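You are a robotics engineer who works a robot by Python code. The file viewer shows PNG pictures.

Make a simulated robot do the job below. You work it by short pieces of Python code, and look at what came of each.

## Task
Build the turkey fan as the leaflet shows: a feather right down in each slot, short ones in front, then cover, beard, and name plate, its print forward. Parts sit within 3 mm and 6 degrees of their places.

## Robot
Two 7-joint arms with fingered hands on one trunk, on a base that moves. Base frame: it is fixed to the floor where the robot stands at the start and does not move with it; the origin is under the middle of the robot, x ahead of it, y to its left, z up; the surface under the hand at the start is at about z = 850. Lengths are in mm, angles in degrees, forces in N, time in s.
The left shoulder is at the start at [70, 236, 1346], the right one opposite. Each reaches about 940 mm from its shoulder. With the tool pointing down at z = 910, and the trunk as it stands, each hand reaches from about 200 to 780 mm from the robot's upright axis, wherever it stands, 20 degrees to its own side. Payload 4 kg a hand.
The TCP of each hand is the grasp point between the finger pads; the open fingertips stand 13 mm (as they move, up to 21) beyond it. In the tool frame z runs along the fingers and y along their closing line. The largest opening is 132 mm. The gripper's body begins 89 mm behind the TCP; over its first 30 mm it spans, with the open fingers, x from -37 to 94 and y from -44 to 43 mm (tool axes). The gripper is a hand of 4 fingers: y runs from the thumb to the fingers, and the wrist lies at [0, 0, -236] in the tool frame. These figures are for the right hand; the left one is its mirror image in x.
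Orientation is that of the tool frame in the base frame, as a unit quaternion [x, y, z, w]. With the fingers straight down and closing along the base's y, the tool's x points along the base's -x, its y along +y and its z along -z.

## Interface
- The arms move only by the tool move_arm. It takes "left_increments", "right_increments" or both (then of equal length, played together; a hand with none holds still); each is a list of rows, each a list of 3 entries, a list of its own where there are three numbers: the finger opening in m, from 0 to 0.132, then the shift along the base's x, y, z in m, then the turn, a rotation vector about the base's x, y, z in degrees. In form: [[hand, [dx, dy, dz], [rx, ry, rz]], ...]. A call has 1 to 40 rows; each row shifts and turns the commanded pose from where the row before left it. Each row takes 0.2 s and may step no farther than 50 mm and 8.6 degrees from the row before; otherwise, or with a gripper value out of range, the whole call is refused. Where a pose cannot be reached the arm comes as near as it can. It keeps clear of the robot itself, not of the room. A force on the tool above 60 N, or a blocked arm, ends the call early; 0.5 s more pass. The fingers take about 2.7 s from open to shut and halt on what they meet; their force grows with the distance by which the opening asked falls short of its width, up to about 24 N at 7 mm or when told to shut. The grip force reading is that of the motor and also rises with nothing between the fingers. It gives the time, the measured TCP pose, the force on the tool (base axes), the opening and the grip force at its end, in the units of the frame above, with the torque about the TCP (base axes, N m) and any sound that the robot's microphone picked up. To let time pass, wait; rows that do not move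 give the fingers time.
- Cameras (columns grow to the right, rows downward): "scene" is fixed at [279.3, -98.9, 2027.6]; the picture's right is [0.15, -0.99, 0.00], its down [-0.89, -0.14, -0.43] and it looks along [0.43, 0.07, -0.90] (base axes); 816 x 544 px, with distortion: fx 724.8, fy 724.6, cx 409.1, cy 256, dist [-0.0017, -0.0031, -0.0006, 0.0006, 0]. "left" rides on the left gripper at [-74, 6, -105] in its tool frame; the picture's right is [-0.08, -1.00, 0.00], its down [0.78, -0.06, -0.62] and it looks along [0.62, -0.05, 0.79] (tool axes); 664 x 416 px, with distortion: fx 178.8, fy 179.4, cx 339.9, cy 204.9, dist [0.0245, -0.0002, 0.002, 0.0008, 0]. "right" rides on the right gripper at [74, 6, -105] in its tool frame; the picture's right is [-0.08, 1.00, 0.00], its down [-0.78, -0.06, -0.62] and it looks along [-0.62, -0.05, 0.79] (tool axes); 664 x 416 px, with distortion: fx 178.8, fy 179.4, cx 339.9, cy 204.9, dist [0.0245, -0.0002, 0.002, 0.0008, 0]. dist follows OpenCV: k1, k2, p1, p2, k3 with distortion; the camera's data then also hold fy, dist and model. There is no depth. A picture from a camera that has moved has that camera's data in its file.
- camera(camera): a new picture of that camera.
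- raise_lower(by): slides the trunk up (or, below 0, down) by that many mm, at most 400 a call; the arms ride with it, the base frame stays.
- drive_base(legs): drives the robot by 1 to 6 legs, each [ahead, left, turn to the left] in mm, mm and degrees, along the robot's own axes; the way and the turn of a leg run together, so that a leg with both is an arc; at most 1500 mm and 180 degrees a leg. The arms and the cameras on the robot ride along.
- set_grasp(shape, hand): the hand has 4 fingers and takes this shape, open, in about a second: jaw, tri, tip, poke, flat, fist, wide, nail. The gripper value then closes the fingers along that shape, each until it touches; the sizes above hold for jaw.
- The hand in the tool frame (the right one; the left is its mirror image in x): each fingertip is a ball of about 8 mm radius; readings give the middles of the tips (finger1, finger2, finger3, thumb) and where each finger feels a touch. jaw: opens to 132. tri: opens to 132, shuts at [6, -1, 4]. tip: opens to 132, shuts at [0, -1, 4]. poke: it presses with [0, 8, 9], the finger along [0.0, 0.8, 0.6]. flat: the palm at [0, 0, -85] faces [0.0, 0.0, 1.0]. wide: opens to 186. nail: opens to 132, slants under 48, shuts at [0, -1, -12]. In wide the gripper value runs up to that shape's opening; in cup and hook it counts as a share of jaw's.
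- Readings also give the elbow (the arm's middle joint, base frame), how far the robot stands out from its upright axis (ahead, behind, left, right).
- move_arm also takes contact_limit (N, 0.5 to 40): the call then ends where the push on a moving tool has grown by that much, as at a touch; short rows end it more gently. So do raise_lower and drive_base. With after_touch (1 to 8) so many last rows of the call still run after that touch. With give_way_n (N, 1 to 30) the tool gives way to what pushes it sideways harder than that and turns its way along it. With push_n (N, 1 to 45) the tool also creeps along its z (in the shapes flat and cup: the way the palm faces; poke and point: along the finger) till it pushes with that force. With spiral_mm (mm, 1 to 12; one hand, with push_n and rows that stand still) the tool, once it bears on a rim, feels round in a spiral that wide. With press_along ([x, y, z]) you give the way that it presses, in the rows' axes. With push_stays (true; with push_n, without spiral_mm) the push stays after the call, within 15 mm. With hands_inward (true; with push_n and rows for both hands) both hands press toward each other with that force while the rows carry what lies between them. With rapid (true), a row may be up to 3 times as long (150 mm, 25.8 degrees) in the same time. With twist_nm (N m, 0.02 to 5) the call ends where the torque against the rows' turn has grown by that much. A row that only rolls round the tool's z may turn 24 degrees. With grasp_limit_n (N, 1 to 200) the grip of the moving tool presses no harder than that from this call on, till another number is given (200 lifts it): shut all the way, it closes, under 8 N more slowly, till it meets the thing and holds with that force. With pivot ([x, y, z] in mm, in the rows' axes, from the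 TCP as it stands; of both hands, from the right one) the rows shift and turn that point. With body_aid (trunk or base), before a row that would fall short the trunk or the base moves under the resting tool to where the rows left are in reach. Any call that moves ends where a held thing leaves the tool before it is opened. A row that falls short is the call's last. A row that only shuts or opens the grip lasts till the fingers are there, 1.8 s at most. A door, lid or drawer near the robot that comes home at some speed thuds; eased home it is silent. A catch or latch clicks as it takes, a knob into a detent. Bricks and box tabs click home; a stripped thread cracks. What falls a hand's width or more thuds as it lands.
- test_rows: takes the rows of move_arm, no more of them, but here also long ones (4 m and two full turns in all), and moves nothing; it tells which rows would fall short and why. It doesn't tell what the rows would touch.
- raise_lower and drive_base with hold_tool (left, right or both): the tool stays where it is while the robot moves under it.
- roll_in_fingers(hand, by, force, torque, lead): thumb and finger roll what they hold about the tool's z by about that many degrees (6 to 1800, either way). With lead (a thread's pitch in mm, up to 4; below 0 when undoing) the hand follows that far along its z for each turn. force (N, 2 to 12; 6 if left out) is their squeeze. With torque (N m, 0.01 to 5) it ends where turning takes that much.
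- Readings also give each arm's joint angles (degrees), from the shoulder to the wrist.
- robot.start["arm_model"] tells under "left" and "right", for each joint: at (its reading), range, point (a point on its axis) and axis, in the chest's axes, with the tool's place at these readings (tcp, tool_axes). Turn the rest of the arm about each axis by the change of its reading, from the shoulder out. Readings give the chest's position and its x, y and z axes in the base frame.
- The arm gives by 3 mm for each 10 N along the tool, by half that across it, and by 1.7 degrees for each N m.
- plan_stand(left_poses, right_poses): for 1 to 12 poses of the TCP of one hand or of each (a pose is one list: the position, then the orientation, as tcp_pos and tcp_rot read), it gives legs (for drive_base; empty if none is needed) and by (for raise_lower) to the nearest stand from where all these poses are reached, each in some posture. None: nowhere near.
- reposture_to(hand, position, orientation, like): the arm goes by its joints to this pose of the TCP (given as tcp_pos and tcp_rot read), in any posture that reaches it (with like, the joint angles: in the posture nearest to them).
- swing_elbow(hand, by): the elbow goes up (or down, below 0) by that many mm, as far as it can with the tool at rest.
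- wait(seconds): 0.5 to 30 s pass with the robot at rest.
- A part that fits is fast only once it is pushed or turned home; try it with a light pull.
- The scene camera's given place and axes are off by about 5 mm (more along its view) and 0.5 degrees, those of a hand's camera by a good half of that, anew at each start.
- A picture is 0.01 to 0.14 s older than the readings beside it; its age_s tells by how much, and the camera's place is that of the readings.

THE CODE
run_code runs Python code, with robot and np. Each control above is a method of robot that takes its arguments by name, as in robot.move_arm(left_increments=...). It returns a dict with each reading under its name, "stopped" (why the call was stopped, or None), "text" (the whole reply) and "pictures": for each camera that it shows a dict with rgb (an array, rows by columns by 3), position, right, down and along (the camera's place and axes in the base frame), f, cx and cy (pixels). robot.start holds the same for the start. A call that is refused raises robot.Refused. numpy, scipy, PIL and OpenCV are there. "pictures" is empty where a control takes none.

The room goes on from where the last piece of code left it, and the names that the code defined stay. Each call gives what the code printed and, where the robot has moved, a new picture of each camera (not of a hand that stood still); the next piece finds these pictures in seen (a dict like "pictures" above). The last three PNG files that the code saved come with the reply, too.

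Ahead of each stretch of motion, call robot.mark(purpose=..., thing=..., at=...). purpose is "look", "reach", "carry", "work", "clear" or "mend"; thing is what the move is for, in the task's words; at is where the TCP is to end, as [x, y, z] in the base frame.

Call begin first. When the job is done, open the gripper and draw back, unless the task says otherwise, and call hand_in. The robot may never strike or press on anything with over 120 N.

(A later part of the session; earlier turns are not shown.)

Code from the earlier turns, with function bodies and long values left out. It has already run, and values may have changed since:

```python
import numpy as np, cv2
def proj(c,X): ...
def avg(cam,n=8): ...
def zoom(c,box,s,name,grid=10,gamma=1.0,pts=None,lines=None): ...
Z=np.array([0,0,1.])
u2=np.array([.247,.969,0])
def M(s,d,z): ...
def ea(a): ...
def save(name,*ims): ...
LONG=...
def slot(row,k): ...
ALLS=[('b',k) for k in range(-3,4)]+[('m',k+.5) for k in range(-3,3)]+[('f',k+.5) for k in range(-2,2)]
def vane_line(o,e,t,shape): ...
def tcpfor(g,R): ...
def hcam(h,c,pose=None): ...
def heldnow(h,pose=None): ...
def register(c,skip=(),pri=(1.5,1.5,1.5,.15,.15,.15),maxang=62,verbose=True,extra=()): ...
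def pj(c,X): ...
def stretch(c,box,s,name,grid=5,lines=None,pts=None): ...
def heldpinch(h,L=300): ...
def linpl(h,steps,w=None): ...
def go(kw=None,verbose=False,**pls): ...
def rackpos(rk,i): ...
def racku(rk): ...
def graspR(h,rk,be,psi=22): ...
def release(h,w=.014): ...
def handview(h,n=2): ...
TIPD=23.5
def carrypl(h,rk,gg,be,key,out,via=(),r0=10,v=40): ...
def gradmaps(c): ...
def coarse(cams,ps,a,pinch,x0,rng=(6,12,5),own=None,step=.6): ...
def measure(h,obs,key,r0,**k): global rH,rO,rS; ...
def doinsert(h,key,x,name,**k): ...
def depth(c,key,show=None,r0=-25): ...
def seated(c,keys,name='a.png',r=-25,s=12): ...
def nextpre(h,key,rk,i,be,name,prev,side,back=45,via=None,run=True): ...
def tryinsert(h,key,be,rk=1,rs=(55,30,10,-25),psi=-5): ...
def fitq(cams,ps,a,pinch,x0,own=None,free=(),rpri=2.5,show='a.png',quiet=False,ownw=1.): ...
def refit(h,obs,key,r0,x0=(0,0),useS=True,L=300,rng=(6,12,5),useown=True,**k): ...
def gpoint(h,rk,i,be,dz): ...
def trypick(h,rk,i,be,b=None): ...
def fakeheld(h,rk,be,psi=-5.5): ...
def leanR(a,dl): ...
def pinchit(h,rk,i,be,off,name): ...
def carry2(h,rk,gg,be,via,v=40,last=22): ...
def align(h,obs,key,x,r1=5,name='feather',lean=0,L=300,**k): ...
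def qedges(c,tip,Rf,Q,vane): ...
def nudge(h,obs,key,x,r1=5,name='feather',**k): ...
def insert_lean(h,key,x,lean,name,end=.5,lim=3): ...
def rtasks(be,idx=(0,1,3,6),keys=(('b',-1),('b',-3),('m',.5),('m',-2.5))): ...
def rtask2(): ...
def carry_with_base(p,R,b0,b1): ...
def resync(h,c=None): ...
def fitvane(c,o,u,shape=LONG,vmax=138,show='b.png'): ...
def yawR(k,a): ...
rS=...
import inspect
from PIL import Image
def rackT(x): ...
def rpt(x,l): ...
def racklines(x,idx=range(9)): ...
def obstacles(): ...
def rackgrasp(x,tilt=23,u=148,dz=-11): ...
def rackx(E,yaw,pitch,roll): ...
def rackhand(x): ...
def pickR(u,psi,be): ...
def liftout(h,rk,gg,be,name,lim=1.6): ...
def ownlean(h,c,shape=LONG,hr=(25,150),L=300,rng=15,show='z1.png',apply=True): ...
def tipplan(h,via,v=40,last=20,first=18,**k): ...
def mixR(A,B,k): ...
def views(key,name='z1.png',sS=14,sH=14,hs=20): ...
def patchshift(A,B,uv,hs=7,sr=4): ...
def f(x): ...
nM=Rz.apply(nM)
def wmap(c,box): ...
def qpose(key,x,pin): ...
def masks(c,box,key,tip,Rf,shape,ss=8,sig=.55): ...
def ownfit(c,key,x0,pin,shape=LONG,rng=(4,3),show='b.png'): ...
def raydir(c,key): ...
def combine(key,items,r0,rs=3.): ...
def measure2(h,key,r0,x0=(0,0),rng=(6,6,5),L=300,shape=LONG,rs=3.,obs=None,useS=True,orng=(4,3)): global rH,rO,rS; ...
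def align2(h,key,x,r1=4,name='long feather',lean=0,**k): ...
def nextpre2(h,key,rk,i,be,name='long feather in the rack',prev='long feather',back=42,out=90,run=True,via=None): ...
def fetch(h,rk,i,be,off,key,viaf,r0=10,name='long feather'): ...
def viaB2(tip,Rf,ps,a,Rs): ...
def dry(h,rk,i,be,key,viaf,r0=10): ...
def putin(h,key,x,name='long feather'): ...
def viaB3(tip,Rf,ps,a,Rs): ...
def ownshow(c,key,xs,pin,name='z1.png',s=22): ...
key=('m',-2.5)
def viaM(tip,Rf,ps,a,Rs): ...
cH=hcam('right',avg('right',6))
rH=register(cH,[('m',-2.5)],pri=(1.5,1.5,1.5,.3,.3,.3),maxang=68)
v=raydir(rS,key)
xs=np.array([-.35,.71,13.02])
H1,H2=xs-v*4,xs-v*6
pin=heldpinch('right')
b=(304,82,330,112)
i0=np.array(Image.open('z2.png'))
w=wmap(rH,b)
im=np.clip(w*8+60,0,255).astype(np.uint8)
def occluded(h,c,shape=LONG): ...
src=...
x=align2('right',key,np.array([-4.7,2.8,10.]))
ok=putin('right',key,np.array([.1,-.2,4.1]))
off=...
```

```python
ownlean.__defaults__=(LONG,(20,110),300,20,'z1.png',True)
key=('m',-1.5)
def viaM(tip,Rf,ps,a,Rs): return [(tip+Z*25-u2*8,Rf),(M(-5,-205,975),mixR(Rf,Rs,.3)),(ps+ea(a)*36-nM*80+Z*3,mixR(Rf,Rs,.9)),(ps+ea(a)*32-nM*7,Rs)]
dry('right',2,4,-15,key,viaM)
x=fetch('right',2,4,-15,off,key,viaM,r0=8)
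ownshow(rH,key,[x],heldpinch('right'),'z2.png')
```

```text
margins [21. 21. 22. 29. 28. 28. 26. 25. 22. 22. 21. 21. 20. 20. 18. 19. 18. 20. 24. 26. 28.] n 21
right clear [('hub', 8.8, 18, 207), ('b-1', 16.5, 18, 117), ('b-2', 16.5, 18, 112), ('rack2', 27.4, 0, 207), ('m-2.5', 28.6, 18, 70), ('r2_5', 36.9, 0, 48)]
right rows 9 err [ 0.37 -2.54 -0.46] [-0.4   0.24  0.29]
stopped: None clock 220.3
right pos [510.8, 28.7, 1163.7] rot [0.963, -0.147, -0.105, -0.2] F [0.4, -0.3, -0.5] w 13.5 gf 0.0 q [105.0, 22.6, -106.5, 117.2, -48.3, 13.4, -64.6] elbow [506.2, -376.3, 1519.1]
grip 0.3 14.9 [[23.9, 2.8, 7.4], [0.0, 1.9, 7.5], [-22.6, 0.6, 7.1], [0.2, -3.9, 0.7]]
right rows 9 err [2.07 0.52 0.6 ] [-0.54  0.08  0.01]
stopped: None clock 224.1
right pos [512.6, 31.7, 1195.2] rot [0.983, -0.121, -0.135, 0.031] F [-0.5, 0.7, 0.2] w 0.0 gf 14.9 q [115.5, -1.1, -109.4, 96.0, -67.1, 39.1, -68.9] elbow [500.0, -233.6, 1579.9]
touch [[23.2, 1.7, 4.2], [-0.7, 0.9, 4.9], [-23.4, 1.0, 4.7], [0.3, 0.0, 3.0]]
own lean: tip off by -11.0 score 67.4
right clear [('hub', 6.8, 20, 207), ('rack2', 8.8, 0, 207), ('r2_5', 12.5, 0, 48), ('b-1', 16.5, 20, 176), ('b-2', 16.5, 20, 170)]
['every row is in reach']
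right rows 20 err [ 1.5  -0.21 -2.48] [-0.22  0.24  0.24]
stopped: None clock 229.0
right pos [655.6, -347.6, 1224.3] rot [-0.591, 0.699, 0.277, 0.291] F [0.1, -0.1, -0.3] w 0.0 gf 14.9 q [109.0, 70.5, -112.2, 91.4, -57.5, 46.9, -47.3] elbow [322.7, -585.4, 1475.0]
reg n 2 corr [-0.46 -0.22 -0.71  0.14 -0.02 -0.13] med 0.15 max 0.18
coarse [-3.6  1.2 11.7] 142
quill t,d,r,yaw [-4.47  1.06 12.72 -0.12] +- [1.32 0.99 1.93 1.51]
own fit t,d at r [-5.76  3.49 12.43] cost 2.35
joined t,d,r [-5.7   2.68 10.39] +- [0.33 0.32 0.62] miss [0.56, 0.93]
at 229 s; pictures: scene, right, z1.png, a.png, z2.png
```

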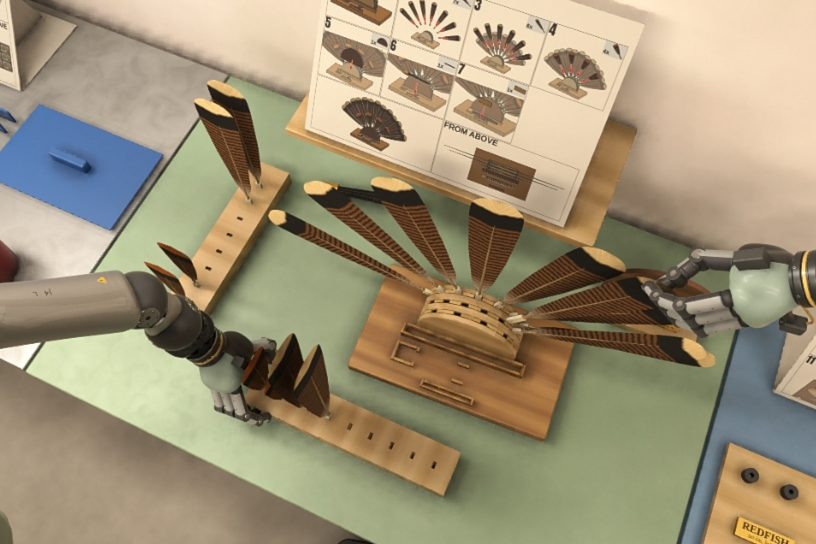

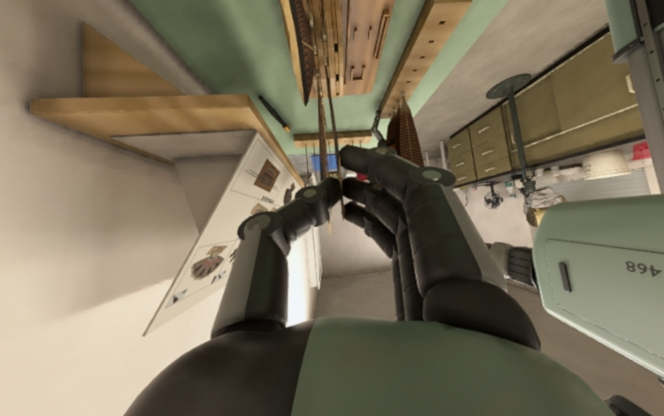

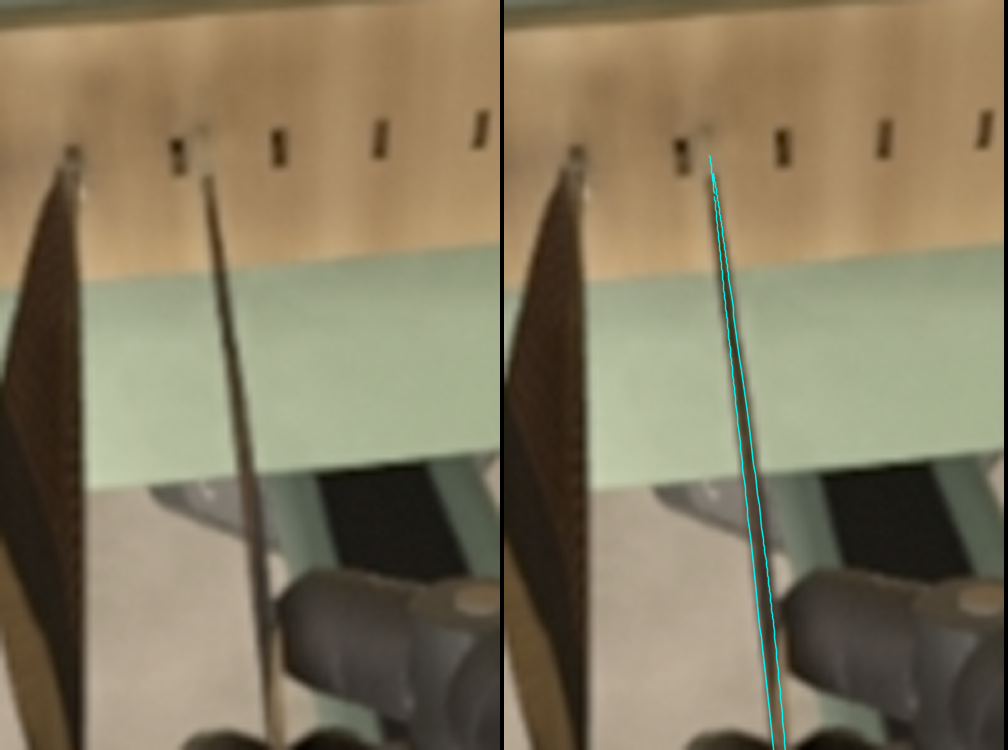

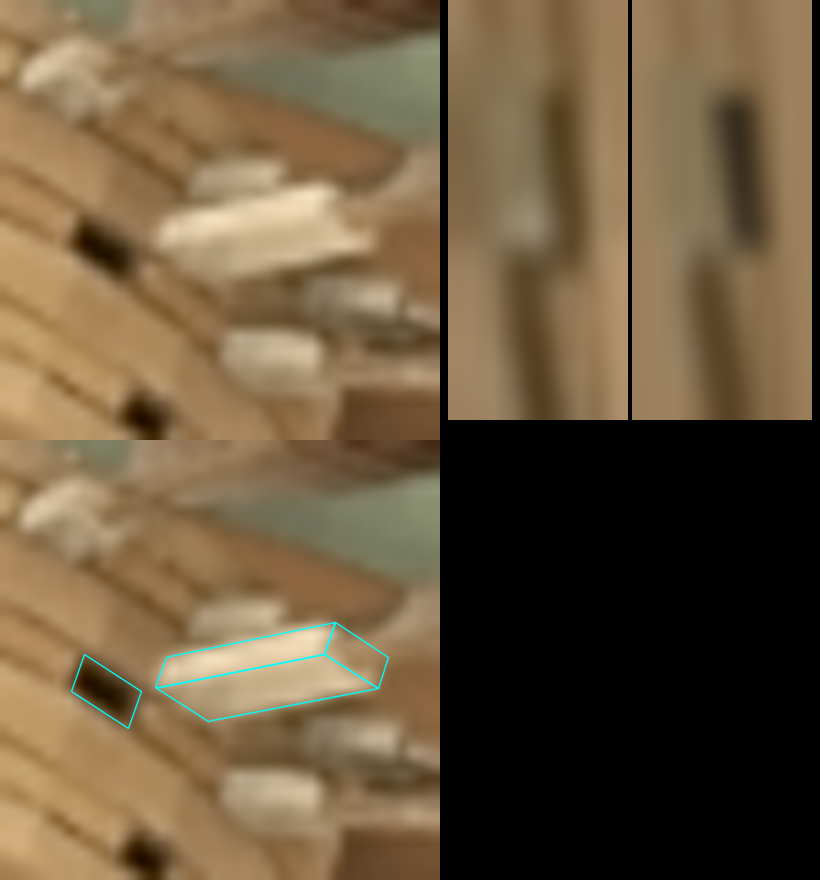

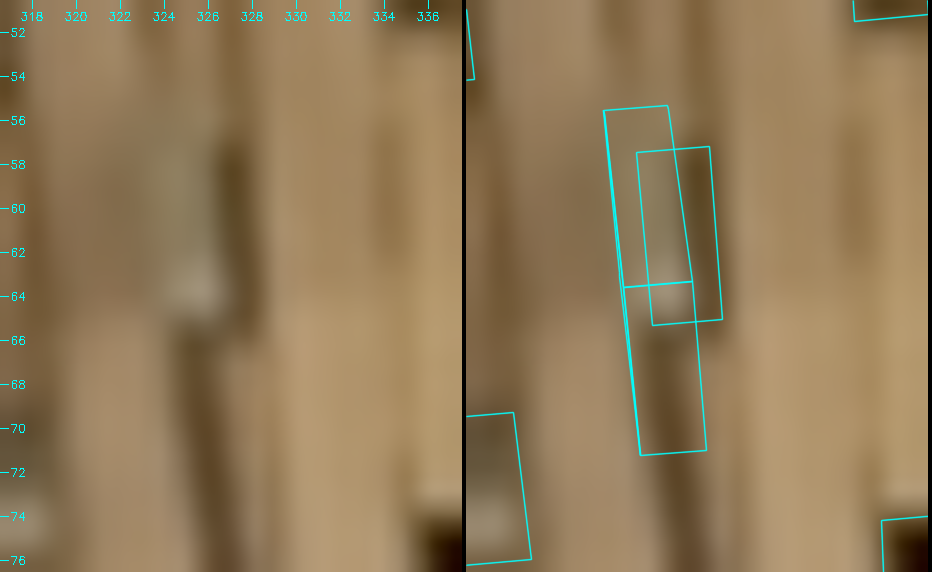

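```python
x=align2('right',key,np.array([-5.8,2.5,10.4]))
ownshow(rH,key,[x],heldpinch('right'))
```

```text
right clear [('b-2', 24.7, 3, 30), ('b-1', 35.1, 3, 0), ('m-2.5', 75.2, 3, 30)]
right rows 3 err [ 2.96 -1.   -1.52] [ 0.15  0.39 -0.03]
stopped: None clock 230.0
right pos [657.8, -345.1, 1219.8] rot [-0.586, 0.696, 0.288, 0.297] F [0.4, 0.2, -1.0] w 0.5 gf 15.0 q [107.3, 70.4, -111.9, 90.9, -55.7, 48.0, -46.9] elbow [323.1, -587.7, 1470.2]
reg n 2 corr [-0.29  0.15 -0.46  0.01 -0.04 -0.07] med 0.08 max 0.17
coarse [ 0.  -1.2  3.7] 145
quill t,d,r,yaw [ 0.84 -1.29  3.1  -0.08] +- [1.33 1.01 1.98 1.53]
own fit t,d at r [ 1.9  -0.29  3.5 ] cost 2.33
joined t,d,r [ 1.42 -1.07  3.71] +- [0.33 0.32 0.58] miss [0.54, 0.89]
at 230 s; pictures: scene, right, a.png, z1.png
```

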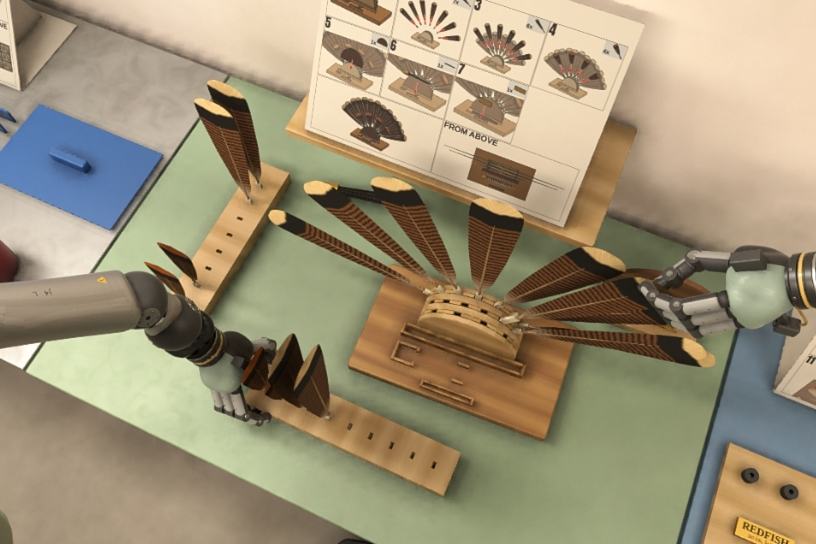

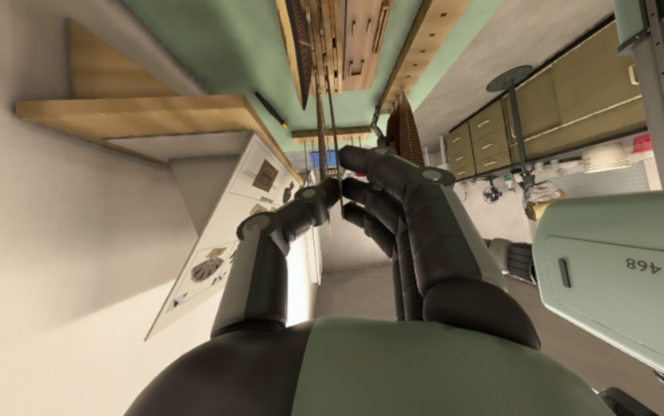

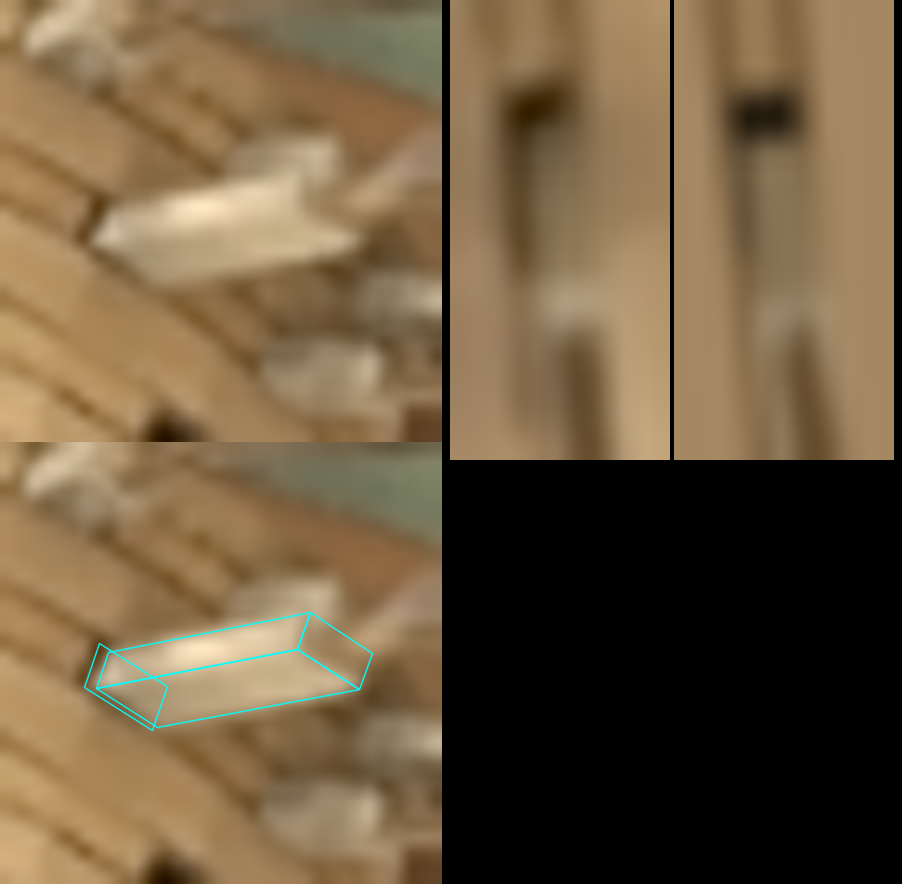

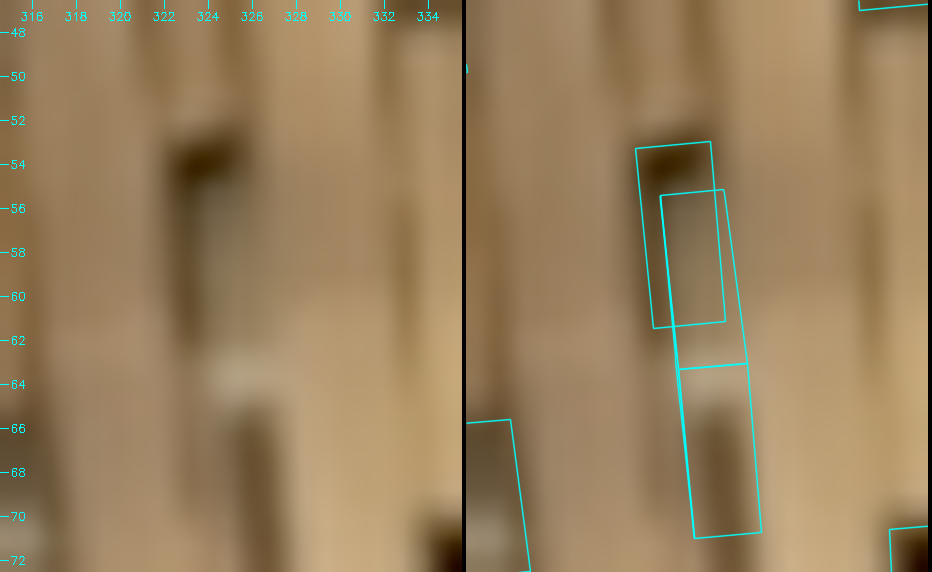

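```python
ok=putin('right',key,np.array([.8,-1.1,3.3]))
if ok: off=nextpre2('right',key,2,5,-15,back=38,out=100)
```

```text
right rows 18 err [-0.02 -4.17  2.52] [ 0.15  0.39 -0.03]
stopped: stopped in row 16 (right hand): the force on the tool changed by as much as was asked; the commanded pose now lies on the row's line, as far along as the tool got clock 233.8
right pos [659.6, -331.1, 1194.5] rot [-0.586, 0.696, 0.288, 0.297] F [-0.2, -0.8, 1.2] w 1.0 gf 15.0 q [104.3, 69.4, -113.1, 91.7, -50.2, 46.1, -45.0] elbow [328.5, -585.3, 1466.0]
tip r by arm -26.7
['left_touch: [[-22.1, 33.2, 5.0], [-0.1, 33.3, 5.3], [24.0, 32.6, 4.5], [0.5, -36.6, 2.8]]', 'right_touch: [[22.6, 1.0, 3.6], [-1.0, 0.5, 4.4], [-23.0, 0.1, 3.8], [-0.6, -1.9, 3.2]]']
depth by readings -25.6
depths [(('m', -1.5), -28.6)]
right clear [('m-1.5', 6.7, 0, 15), ('r2_5', 9.6, 17, 15), ('r2_6', 23.0, 17, 45), ('b-2', 29.0, 0, 30), ('b-1', 36.5, 0, 45)]
['every row is in reach']
open 14.5 [0.6, 0.7, -0.3] ['left_touch: [[-23.0, 33.2, 5.4], [-0.3, 33.4, 5.7], [23.4, 34.1, 5.2], [0.7, -36.7, 3.3]]']
right rows 20 err [ 0.31 -2.16  0.36] [-0.15  0.48  0.07]
stopped: None clock 240.4
right pos [519.0, 60.3, 1202.3] rot [0.962, -0.149, -0.107, -0.202] F [0.3, 0.1, 0.7] w 11.7 gf 0.1 q [110.1, 18.0, -105.6, 113.4, -47.1, 18.7, -60.5] elbow [501.8, -350.8, 1548.6]
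vane du,dw,dz,yaw,lean [ 5.06 -1.28 -0.28  0.76 -1.72] n 20 med 0.12
at 240 s; pictures: scene, right, z1.png, b.png
```

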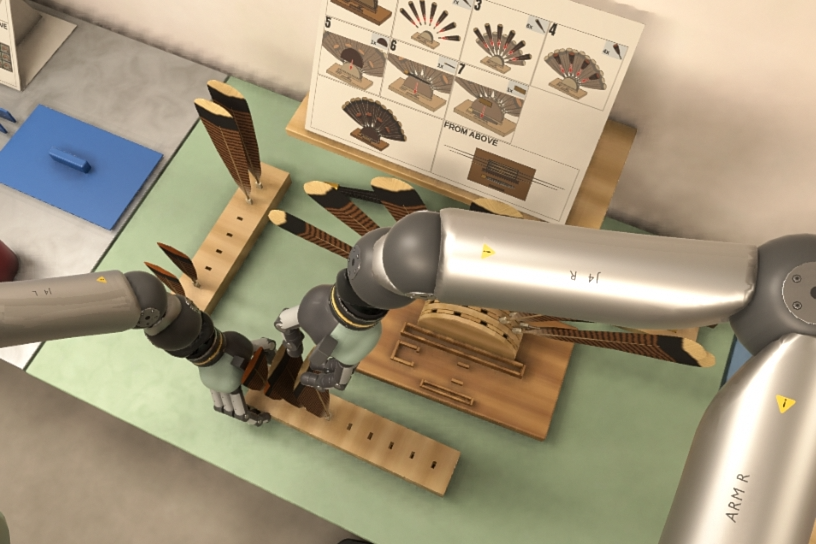

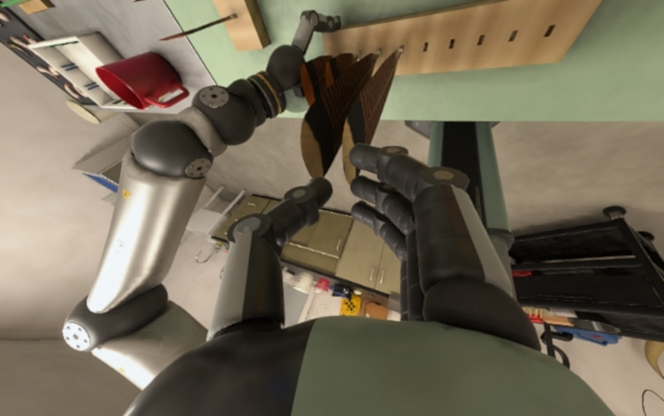

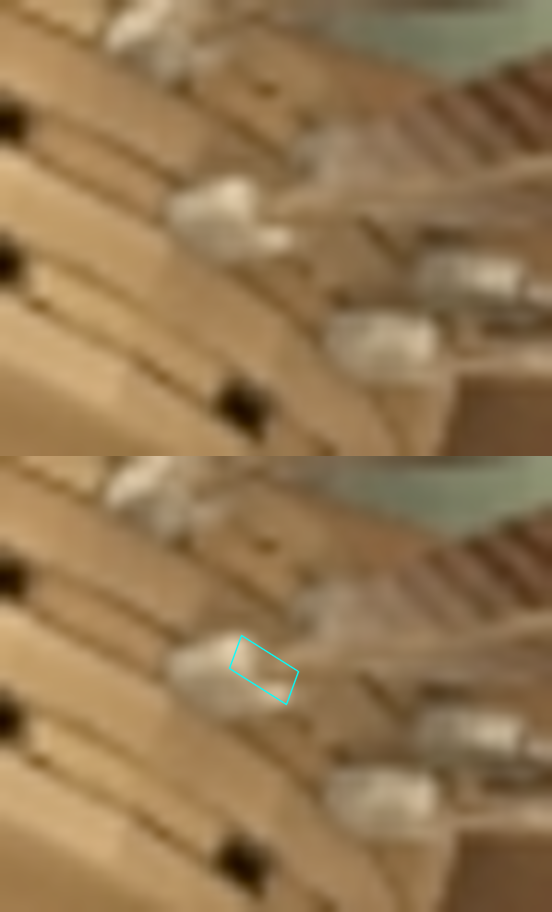

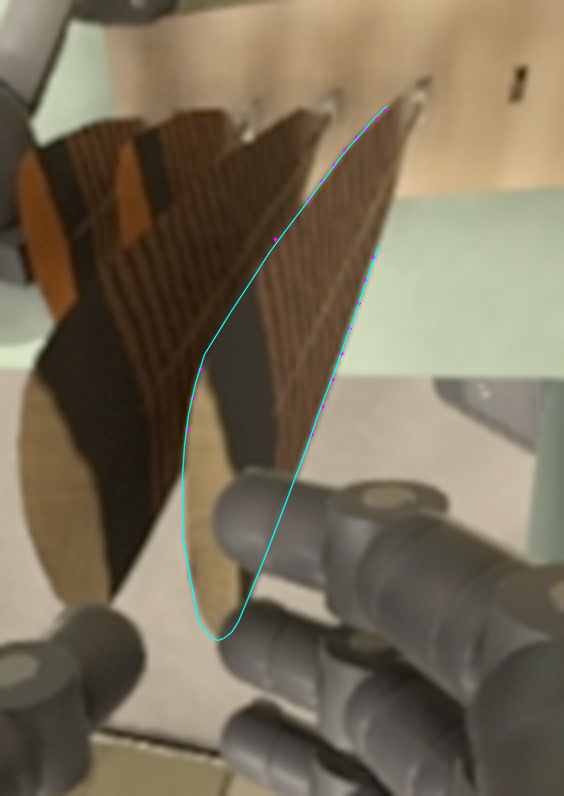

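```python
BIAS={'right':(-4.,2.),'left':(0.,0.)}
src=inspect.getsource(fetch).replace("ownlean(h,cH)\n","ownlean(h,cH);tip,Rf=heldnow(h);update_held(h,tip+Rf.apply([BIAS[h][1],BIAS[h][0],0]))\n").replace("r0+1.5","r0+2");FSRC=src;exec(src)
key=('m',-.5)
def viaM(tip,Rf,ps,a,Rs): return [(tip+Z*25-u2*8,Rf),(M(50,-210,985),mixR(Rf,Rs,.3)),(ps+ea(a)*32-nM*85,mixR(Rf,Rs,.88)),(ps+ea(a)*28-nM*7,Rs)]
dry('right',2,5,-15,key,viaM)
x=fetch('right',2,5,-15,off,key,viaM,r0=7)
ownshow(rH,key,[x],heldpinch('right'),'z2.png')
```

```text
margins [15. 15. 17. 23. 28. 30. 30. 29. 28. 27. 27. 26. 26. 25. 24. 24. 23. 24. 26. 25.] n 20
right clear [('hub', 8.6, 17, 207), ('b0', 16.5, 17, 117), ('b-1', 16.5, 17, 112), ('rack2', 27.2, 0, 207), ('m-1.5', 28.6, 17, 70), ('r2_6', 36.9, 0, 48)]
right rows 9 err [ 1.   -2.33 -0.86] [-0.14  0.46  0.18]
stopped: None clock 242.6
right pos [522.2, 64.7, 1163.3] rot [0.962, -0.148, -0.107, -0.202] F [0.3, 0.3, -0.5] w 11.7 gf 0.1 q [106.1, 16.1, -108.1, 111.3, -45.6, 15.0, -63.0] elbow [513.8, -337.9, 1526.5]
grip 0.0 15.5 [[22.8, 2.3, 8.4], [0.5, 1.7, 7.2], [-23.0, 2.8, 6.7], [-0.1, -1.7, 1.0]]
right rows 9 err [ 0.29 -1.76 -0.4 ] [-0.33  0.05 -0.13]
stopped: None clock 246.1
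right pos [521.6, 65.2, 1194.2] rot [0.983, -0.122, -0.135, 0.029] F [1.2, -0.2, 0.2] w 0.0 gf 15.3 q [116.9, -7.3, -112.1, 89.0, -64.1, 42.7, -68.7] elbow [494.0, -198.6, 1587.0]
touch [[22.7, 1.3, 5.6], [0.2, 2.1, 4.5], [-23.1, 2.3, 4.3], [0.3, 0.3, 4.1]]
own lean: tip off by -2.8 score 58.7
right clear [('rack2', 5.2, 0, 207), ('hub', 5.6, 19, 207), ('r2_6', 11.8, 0, 48), ('b0', 16.4, 19, 176), ('b-1', 16.4, 19, 170)]
['every row is in reach']
right rows 19 err [ 1.69 -3.29 -1.55] [0.07 0.3  0.56]
stopped: None clock 250.3
right pos [684.8, -215.0, 1280.9] rot [-0.624, 0.745, 0.186, 0.145] F [-0.2, 0.4, 0.5] w 0.0 gf 15.3 q [116.8, 45.9, -108.5, 93.0, -67.8, 37.0, -25.5] elbow [421.9, -500.9, 1550.5]
reg n 3 corr [ 0.07 -0.45 -0.9   0.22  0.15 -0.12] med 0.11 max 0.23
coarse [1.8 1.8 8.5] 91
quill t,d,r,yaw [ 4.17 -0.98  8.08  0.2 ] +- [0.43 1.06 2.3  1.99]
own fit t,d at r [ 6.53 -0.88  7.83] cost 2.87
joined t,d,r [ 4.99 -1.52 10.49] +- [0.28 0.36 0.94] miss [0.63, 1.05]
at 250 s; pictures: scene, right, z1.png, a.png, z2.png
```

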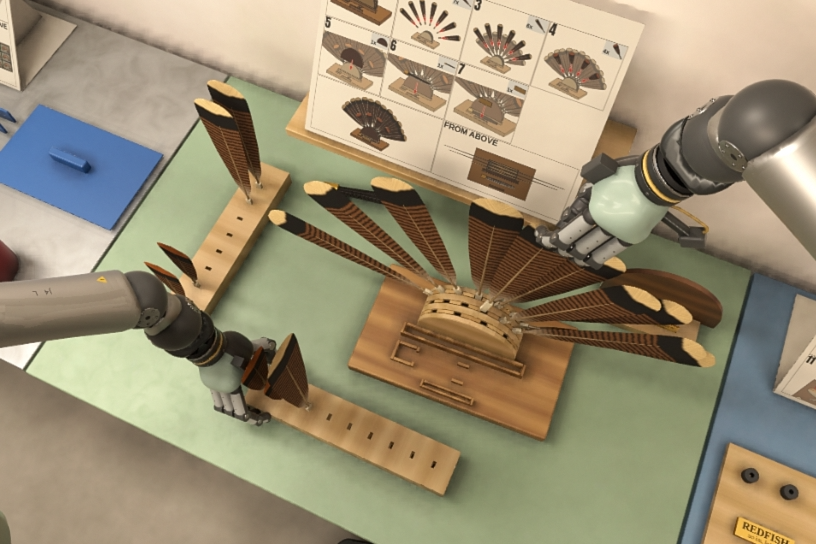

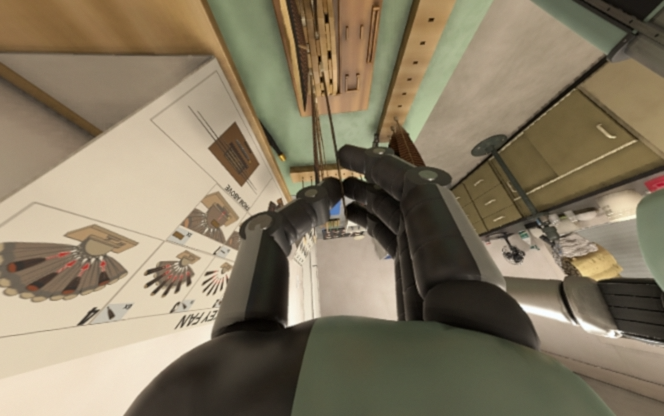

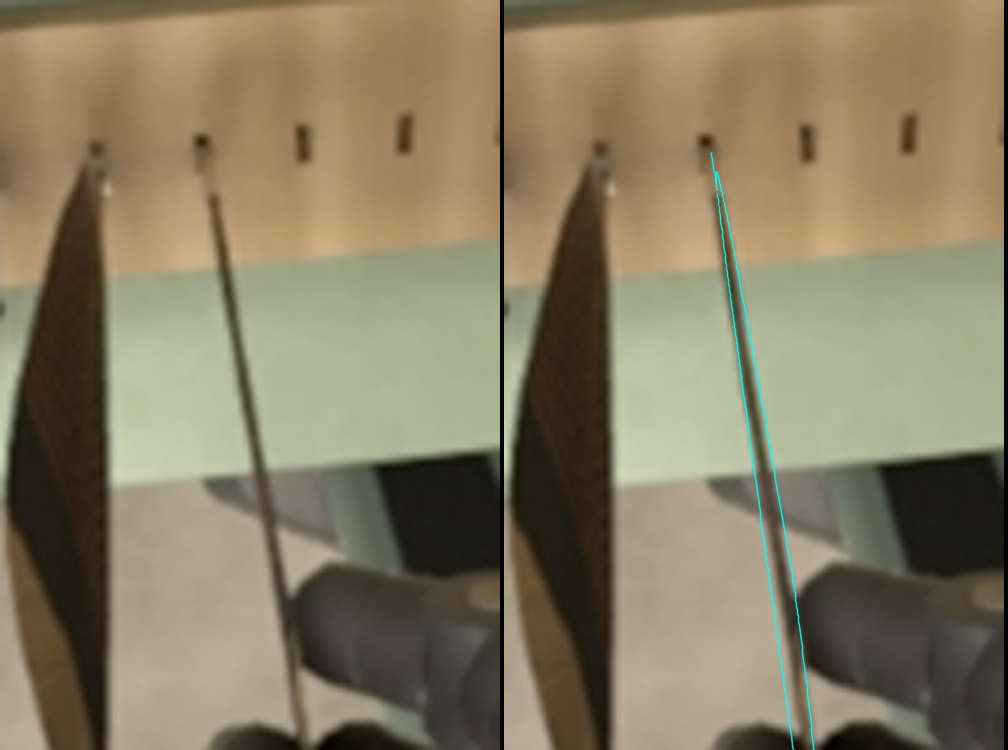

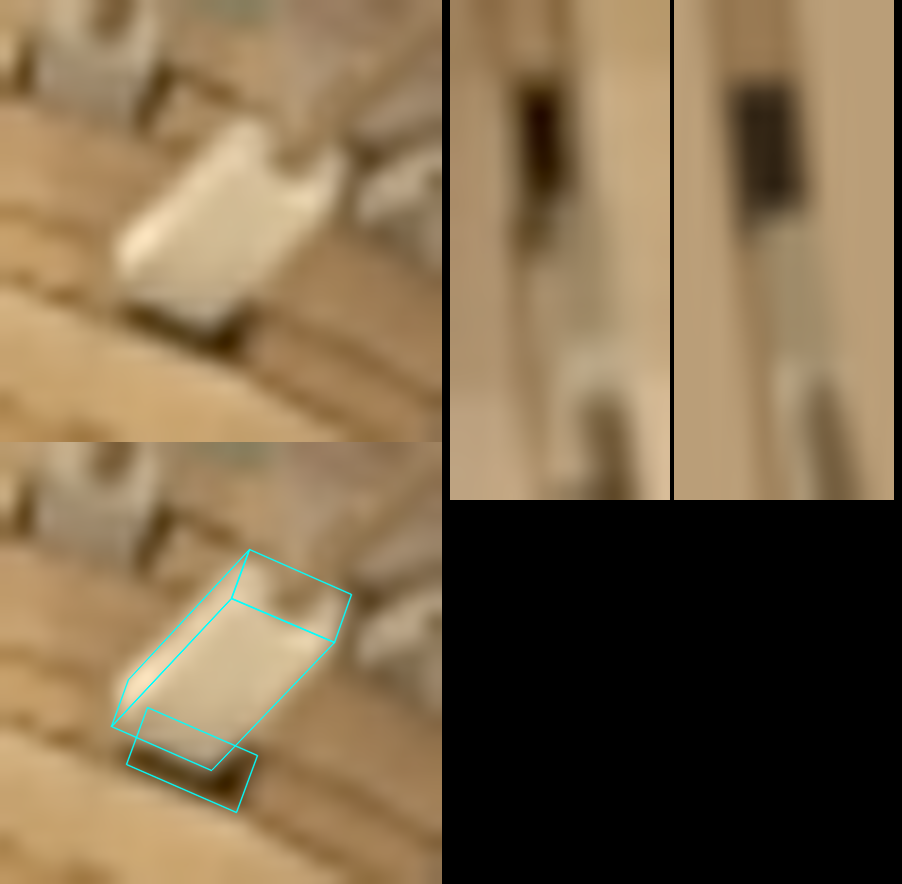

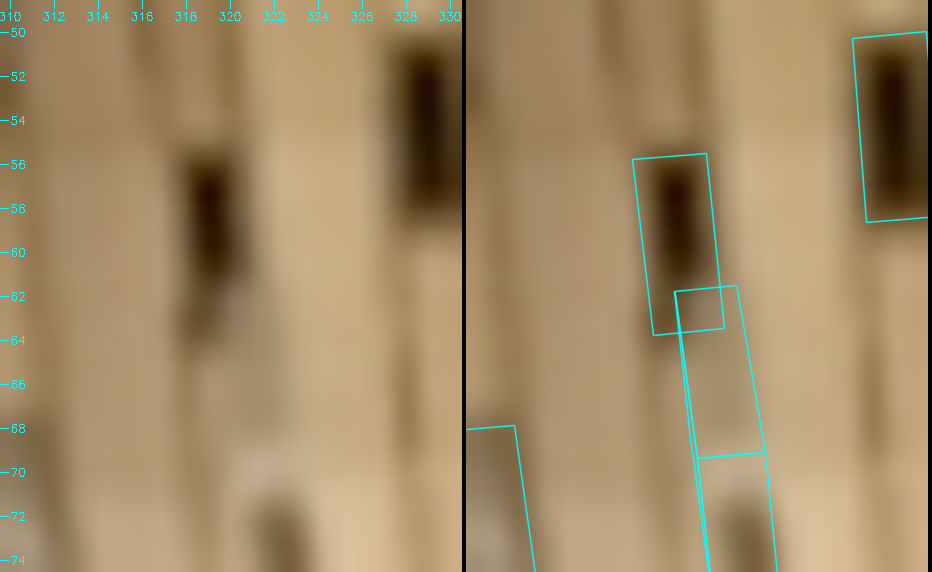

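```python
BIAS['right']=(-1.5,1.5)
x=align2('right',key,np.array([4.7,-1.5,10.]))
ownshow(rH,key,[x],heldpinch('right'))
```

```text
right clear [('b-1', 24.7, 3, 30), ('b0', 34.2, 3, 0), ('m-1.5', 75.1, 3, 30)]
right rows 3 err [ 0.57 -1.24  0.22] [ 0.15  0.29 -0.06]
stopped: None clock 252.0
right pos [683.9, -211.8, 1276.9] rot [-0.621, 0.75, 0.179, 0.142] F [-0.2, -0.3, 0.5] w 0.0 gf 15.2 q [116.3, 45.6, -108.5, 93.6, -67.6, 35.8, -24.5] elbow [425.0, -497.1, 1550.9]
reg n 3 corr [ 0.19 -0.01 -0.68  0.08  0.14 -0.08] med 0.09 max 0.26
coarse [ 0.  -0.6  3.7] 92
quill t,d,r,yaw [-0.33 -0.06  4.21  0.27] +- [0.43 1.04 2.29 1.99]
own fit t,d at r [ 0.54 -0.17  4.01] cost 2.88
joined t,d,r [-0.04 -0.27  4.91] +- [0.28 0.35 0.83] miss [0.2, 0.34]
at 252 s; pictures: scene, right, a.png, z1.png
```

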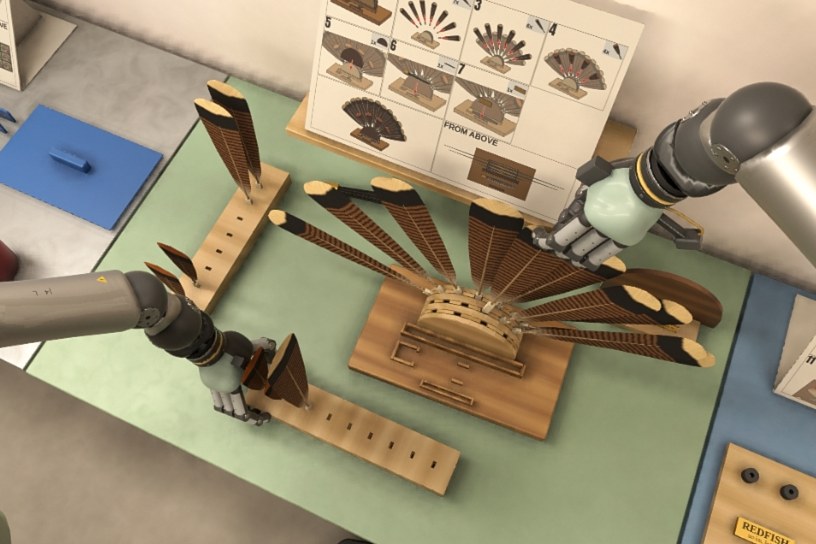

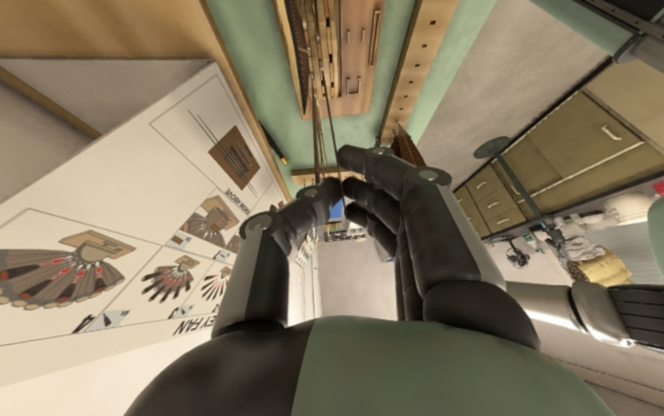

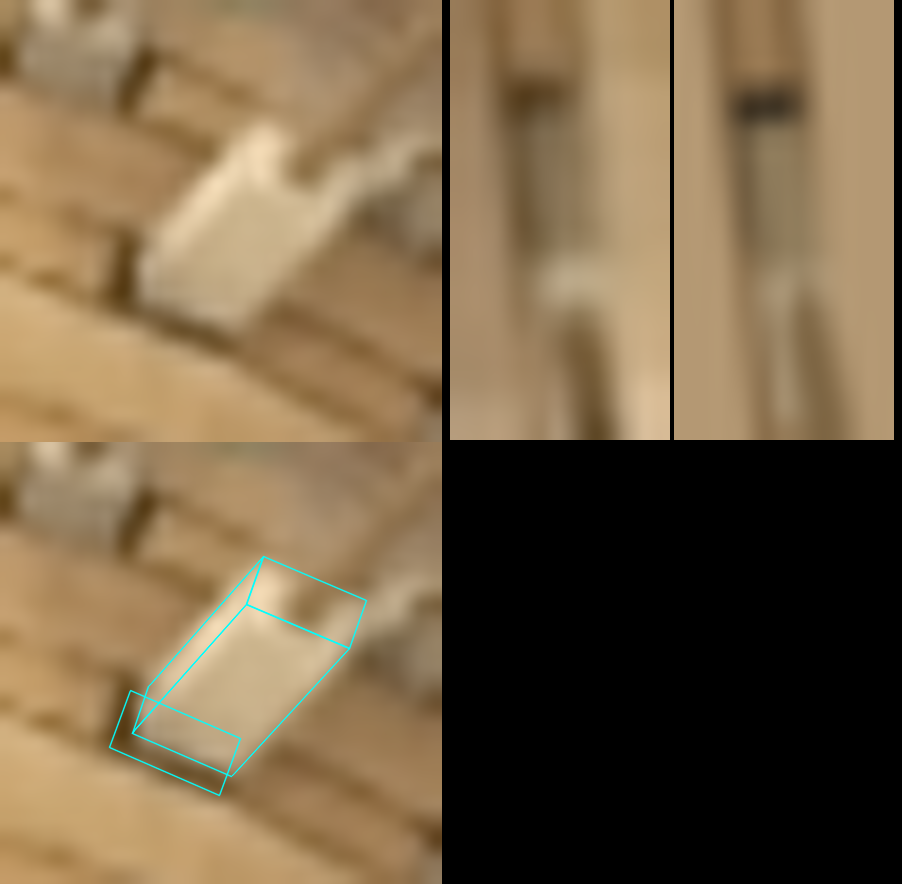

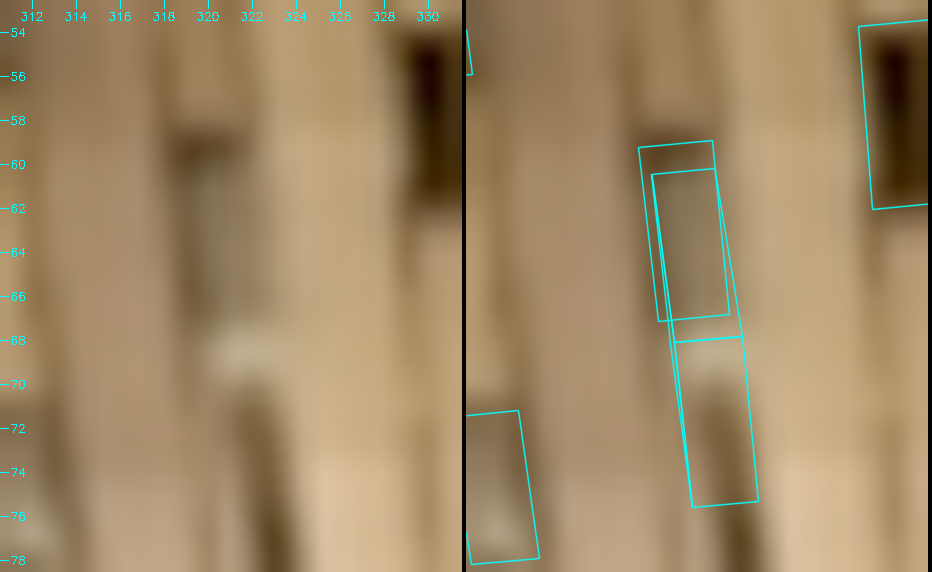

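```python
ok=putin('right',key,np.array([-.3,-.3,4.5]))
PSI0=22
def graspR(h,rk,be,psi=None): return pickR(racku(rk),PSI0 if psi is None else psi,be)
def liftwps(g,u,be,psi_end=-4):
    W=[]
    for dz,du,k in((7,0,.26),(16,0,.74),(30,-2,1),(55,-8,1)):
        R=pickR(u,PSI0+(psi_end-PSI0)*k,be);W.append((tcpfor(g+Z*dz+u*du*(PSI0>0),R),R))
    return W
if ok:
    PSI0=-5
    off=nextpre2('right',key,2,6,-20,back=38,out=90)
```

```text
right rows 18 err [ 0.02 -4.51  5.73] [ 0.15  0.29 -0.06]
stopped: stopped in row 15 (right hand): the force on the tool changed by as much as was asked; the commanded pose now lies on the row's line, as far along as the tool got clock 255.5
right pos [685.1, -208.3, 1247.6] rot [-0.621, 0.75, 0.179, 0.142] F [0.9, -0.4, -0.1] w 0.0 gf 15.0 q [113.1, 45.7, -108.5, 94.2, -65.2, 33.1, -24.2] elbow [428.0, -500.4, 1537.1]
tip r by arm -24.5
['left_touch: [[-23.3, 33.3, 6.0], [-0.4, 32.8, 4.5], [23.7, 33.1, 5.7], [-0.1, -36.8, 3.3]]', 'right_touch: [[23.1, 0.6, 5.3], [0.0, 0.8, 3.7], [-23.2, 2.3, 4.0], [-0.1, -1.2, 4.2]]']
depth by readings -25.0
depths [(('m', -0.5), -30.0)]
right clear [('m-0.5', 6.7, 0, 45), ('r2_6', 13.3, 16, 45), ('b-1', 30.9, 0, 30), ('b0', 35.9, 0, 45), ('m-1.5', 76.5, 0, 30)]
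['every row is in reach']
open 12.8 [0.4, 0.8, 0.0] ['left_touch: [[-23.5, 33.4, 5.0], [0.0, 33.4, 4.6], [22.7, 32.2, 5.3], [0.0, -37.0, 2.5]]']
right rows 20 err [ 0.6  -4.82  0.23] [-0.32 -0.15 -0.08]
stopped: None clock 262.0
right pos [530.3, 94.0, 1202.5] rot [0.977, -0.119, -0.176, 0.023] F [-0.2, -0.9, -0.5] w 11.8 gf 0.1 q [116.7, -12.8, -114.5, 78.6, -63.7, 51.5, -73.0] elbow [485.9, -166.8, 1584.0]
vane du,dw,dz,yaw,lean [ 6.12 -0.02  0.    0.58 -0.87] n 31 med 0.07
at 262 s; pictures: scene, right, z1.png, b.png
```

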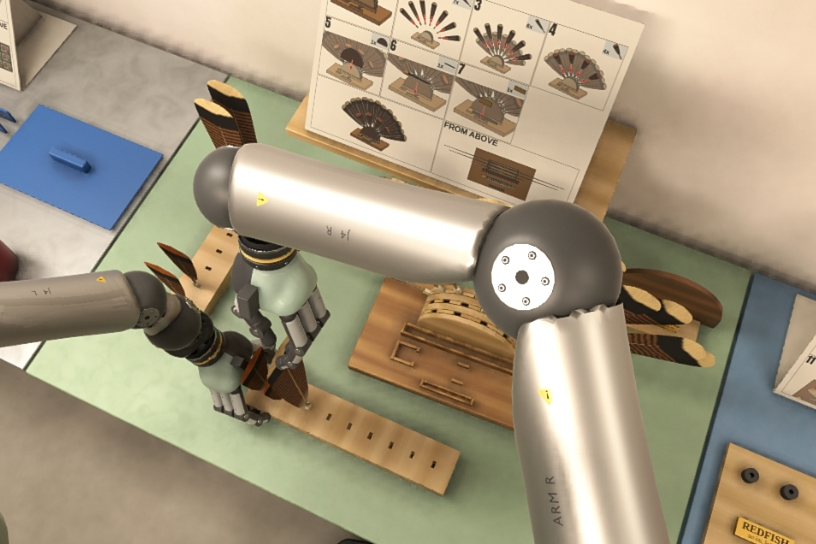

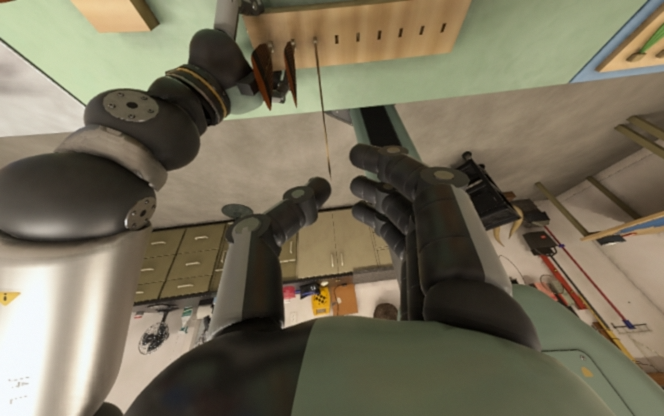

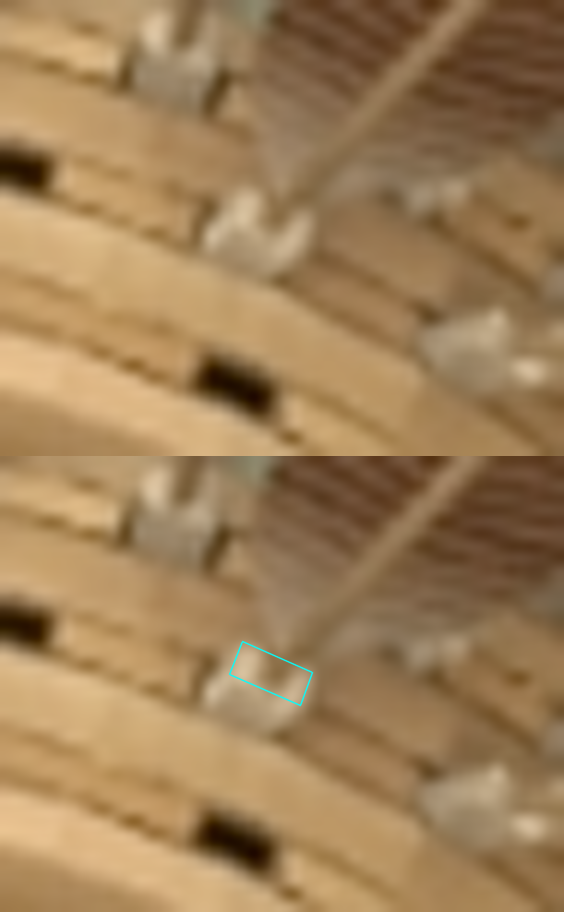

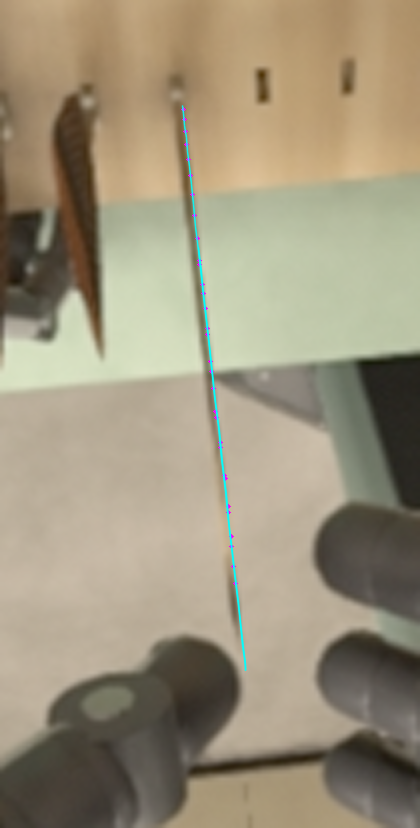

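```python
off=u2*6.8+np.cross(Z,u2)*(-.5)
key=('m',.5)
def viaM(tip,Rf,ps,a,Rs): return [(tip+Z*25-u2*8,Rf),(M(105,-215,985),mixR(Rf,Rs,.28)),(ps+ea(a)*30-nM*90,mixR(Rf,Rs,.85)),(ps+ea(a)*26-nM*7,Rs)]
dry('right',2,6,-20,key,viaM)
x=fetch('right',2,6,-20,off,key,viaM,r0=7)
ownshow(rH,key,[x],heldpinch('right'),'z2.png')
```

```text
margins [ 8.  9. 10. 14. 19. 23. 26. 28. 30. 30. 30. 29. 28. 28. 27. 26. 25. 23. 22. 22.] n 20
right clear [('hub', 9.5, 17, 207), ('b0', 16.5, 17, 112), ('b1', 16.5, 17, 117), ('rack2', 27.4, 0, 207), ('m-0.5', 28.6, 17, 70), ('r2_7', 37.7, 0, 208)]
right rows 9 err [ 1.4  -2.87 -0.79] [-0.32 -0.15 -0.08]
stopped: None clock 264.1
right pos [533.3, 102.4, 1163.1] rot [0.977, -0.119, -0.176, 0.023] F [0.1, 0.9, 0.5] w 11.8 gf 0.0 q [112.4, -14.9, -117.0, 76.2, -61.6, 48.8, -73.0] elbow [496.3, -157.7, 1555.1]
grip 0.1 15.0 [[22.7, 0.1, 4.1], [0.7, 1.5, 5.1], [-22.9, 1.7, 3.7], [-0.3, -0.8, 4.0]]
right rows 7 err [ 1.1  -2.57 -0.99] [-0.32 -0.15 -0.08]
stopped: None clock 267.0
right pos [533.0, 102.7, 1192.9] rot [0.977, -0.119, -0.176, 0.023] F [0.2, 0.5, 0.4] w 0.1 gf 15.0 q [115.6, -14.4, -115.5, 76.5, -63.1, 51.5, -73.3] elbow [488.3, -159.3, 1570.7]
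touch [[22.6, 1.1, 3.9], [0.2, 0.8, 3.9], [-24.0, 1.1, 4.0], [0.0, -1.9, 4.6]]
own lean: tip off by 2.0 score 59.9
right clear [('hub', 6.8, 19, 207), ('rack2', 6.8, 0, 207), ('b0', 16.4, 19, 170), ('b1', 16.4, 19, 176), ('r2_7', 19.4, 0, 207)]
['every row is in reach']
right rows 19 err [ 0.37 -1.84 -0.5 ] [ 0.08  0.16 -0.13]
stopped: None clock 271.3
right pos [714.3, -68.9, 1283.1] rot [-0.627, 0.772, 0.098, 0.027] F [-0.5, 0.5, 0.3] w 0.1 gf 15.4 q [121.4, 9.8, -119.1, 72.8, -68.1, 45.3, -13.4] elbow [486.7, -301.2, 1607.5]
reg n 2 corr [ 0.12 -0.28 -0.25  0.1   0.01  0.03] med 0.01 max 0.02
coarse [-0.  -3.   9.4] 92
quill t,d,r,yaw [ 0.17 -2.11 10.29  0.12] +- [0.74 1.05 2.27 2.  ]
own fit t,d at r [ 1.78 -0.45  8.03] cost 2.39
joined t,d,r [ 1.44 -0.6   7.03] +- [0.43 0.41 1.22] miss [0.39, 0.62]
at 271 s; pictures: scene, right, z1.png, a.png, z2.png
```

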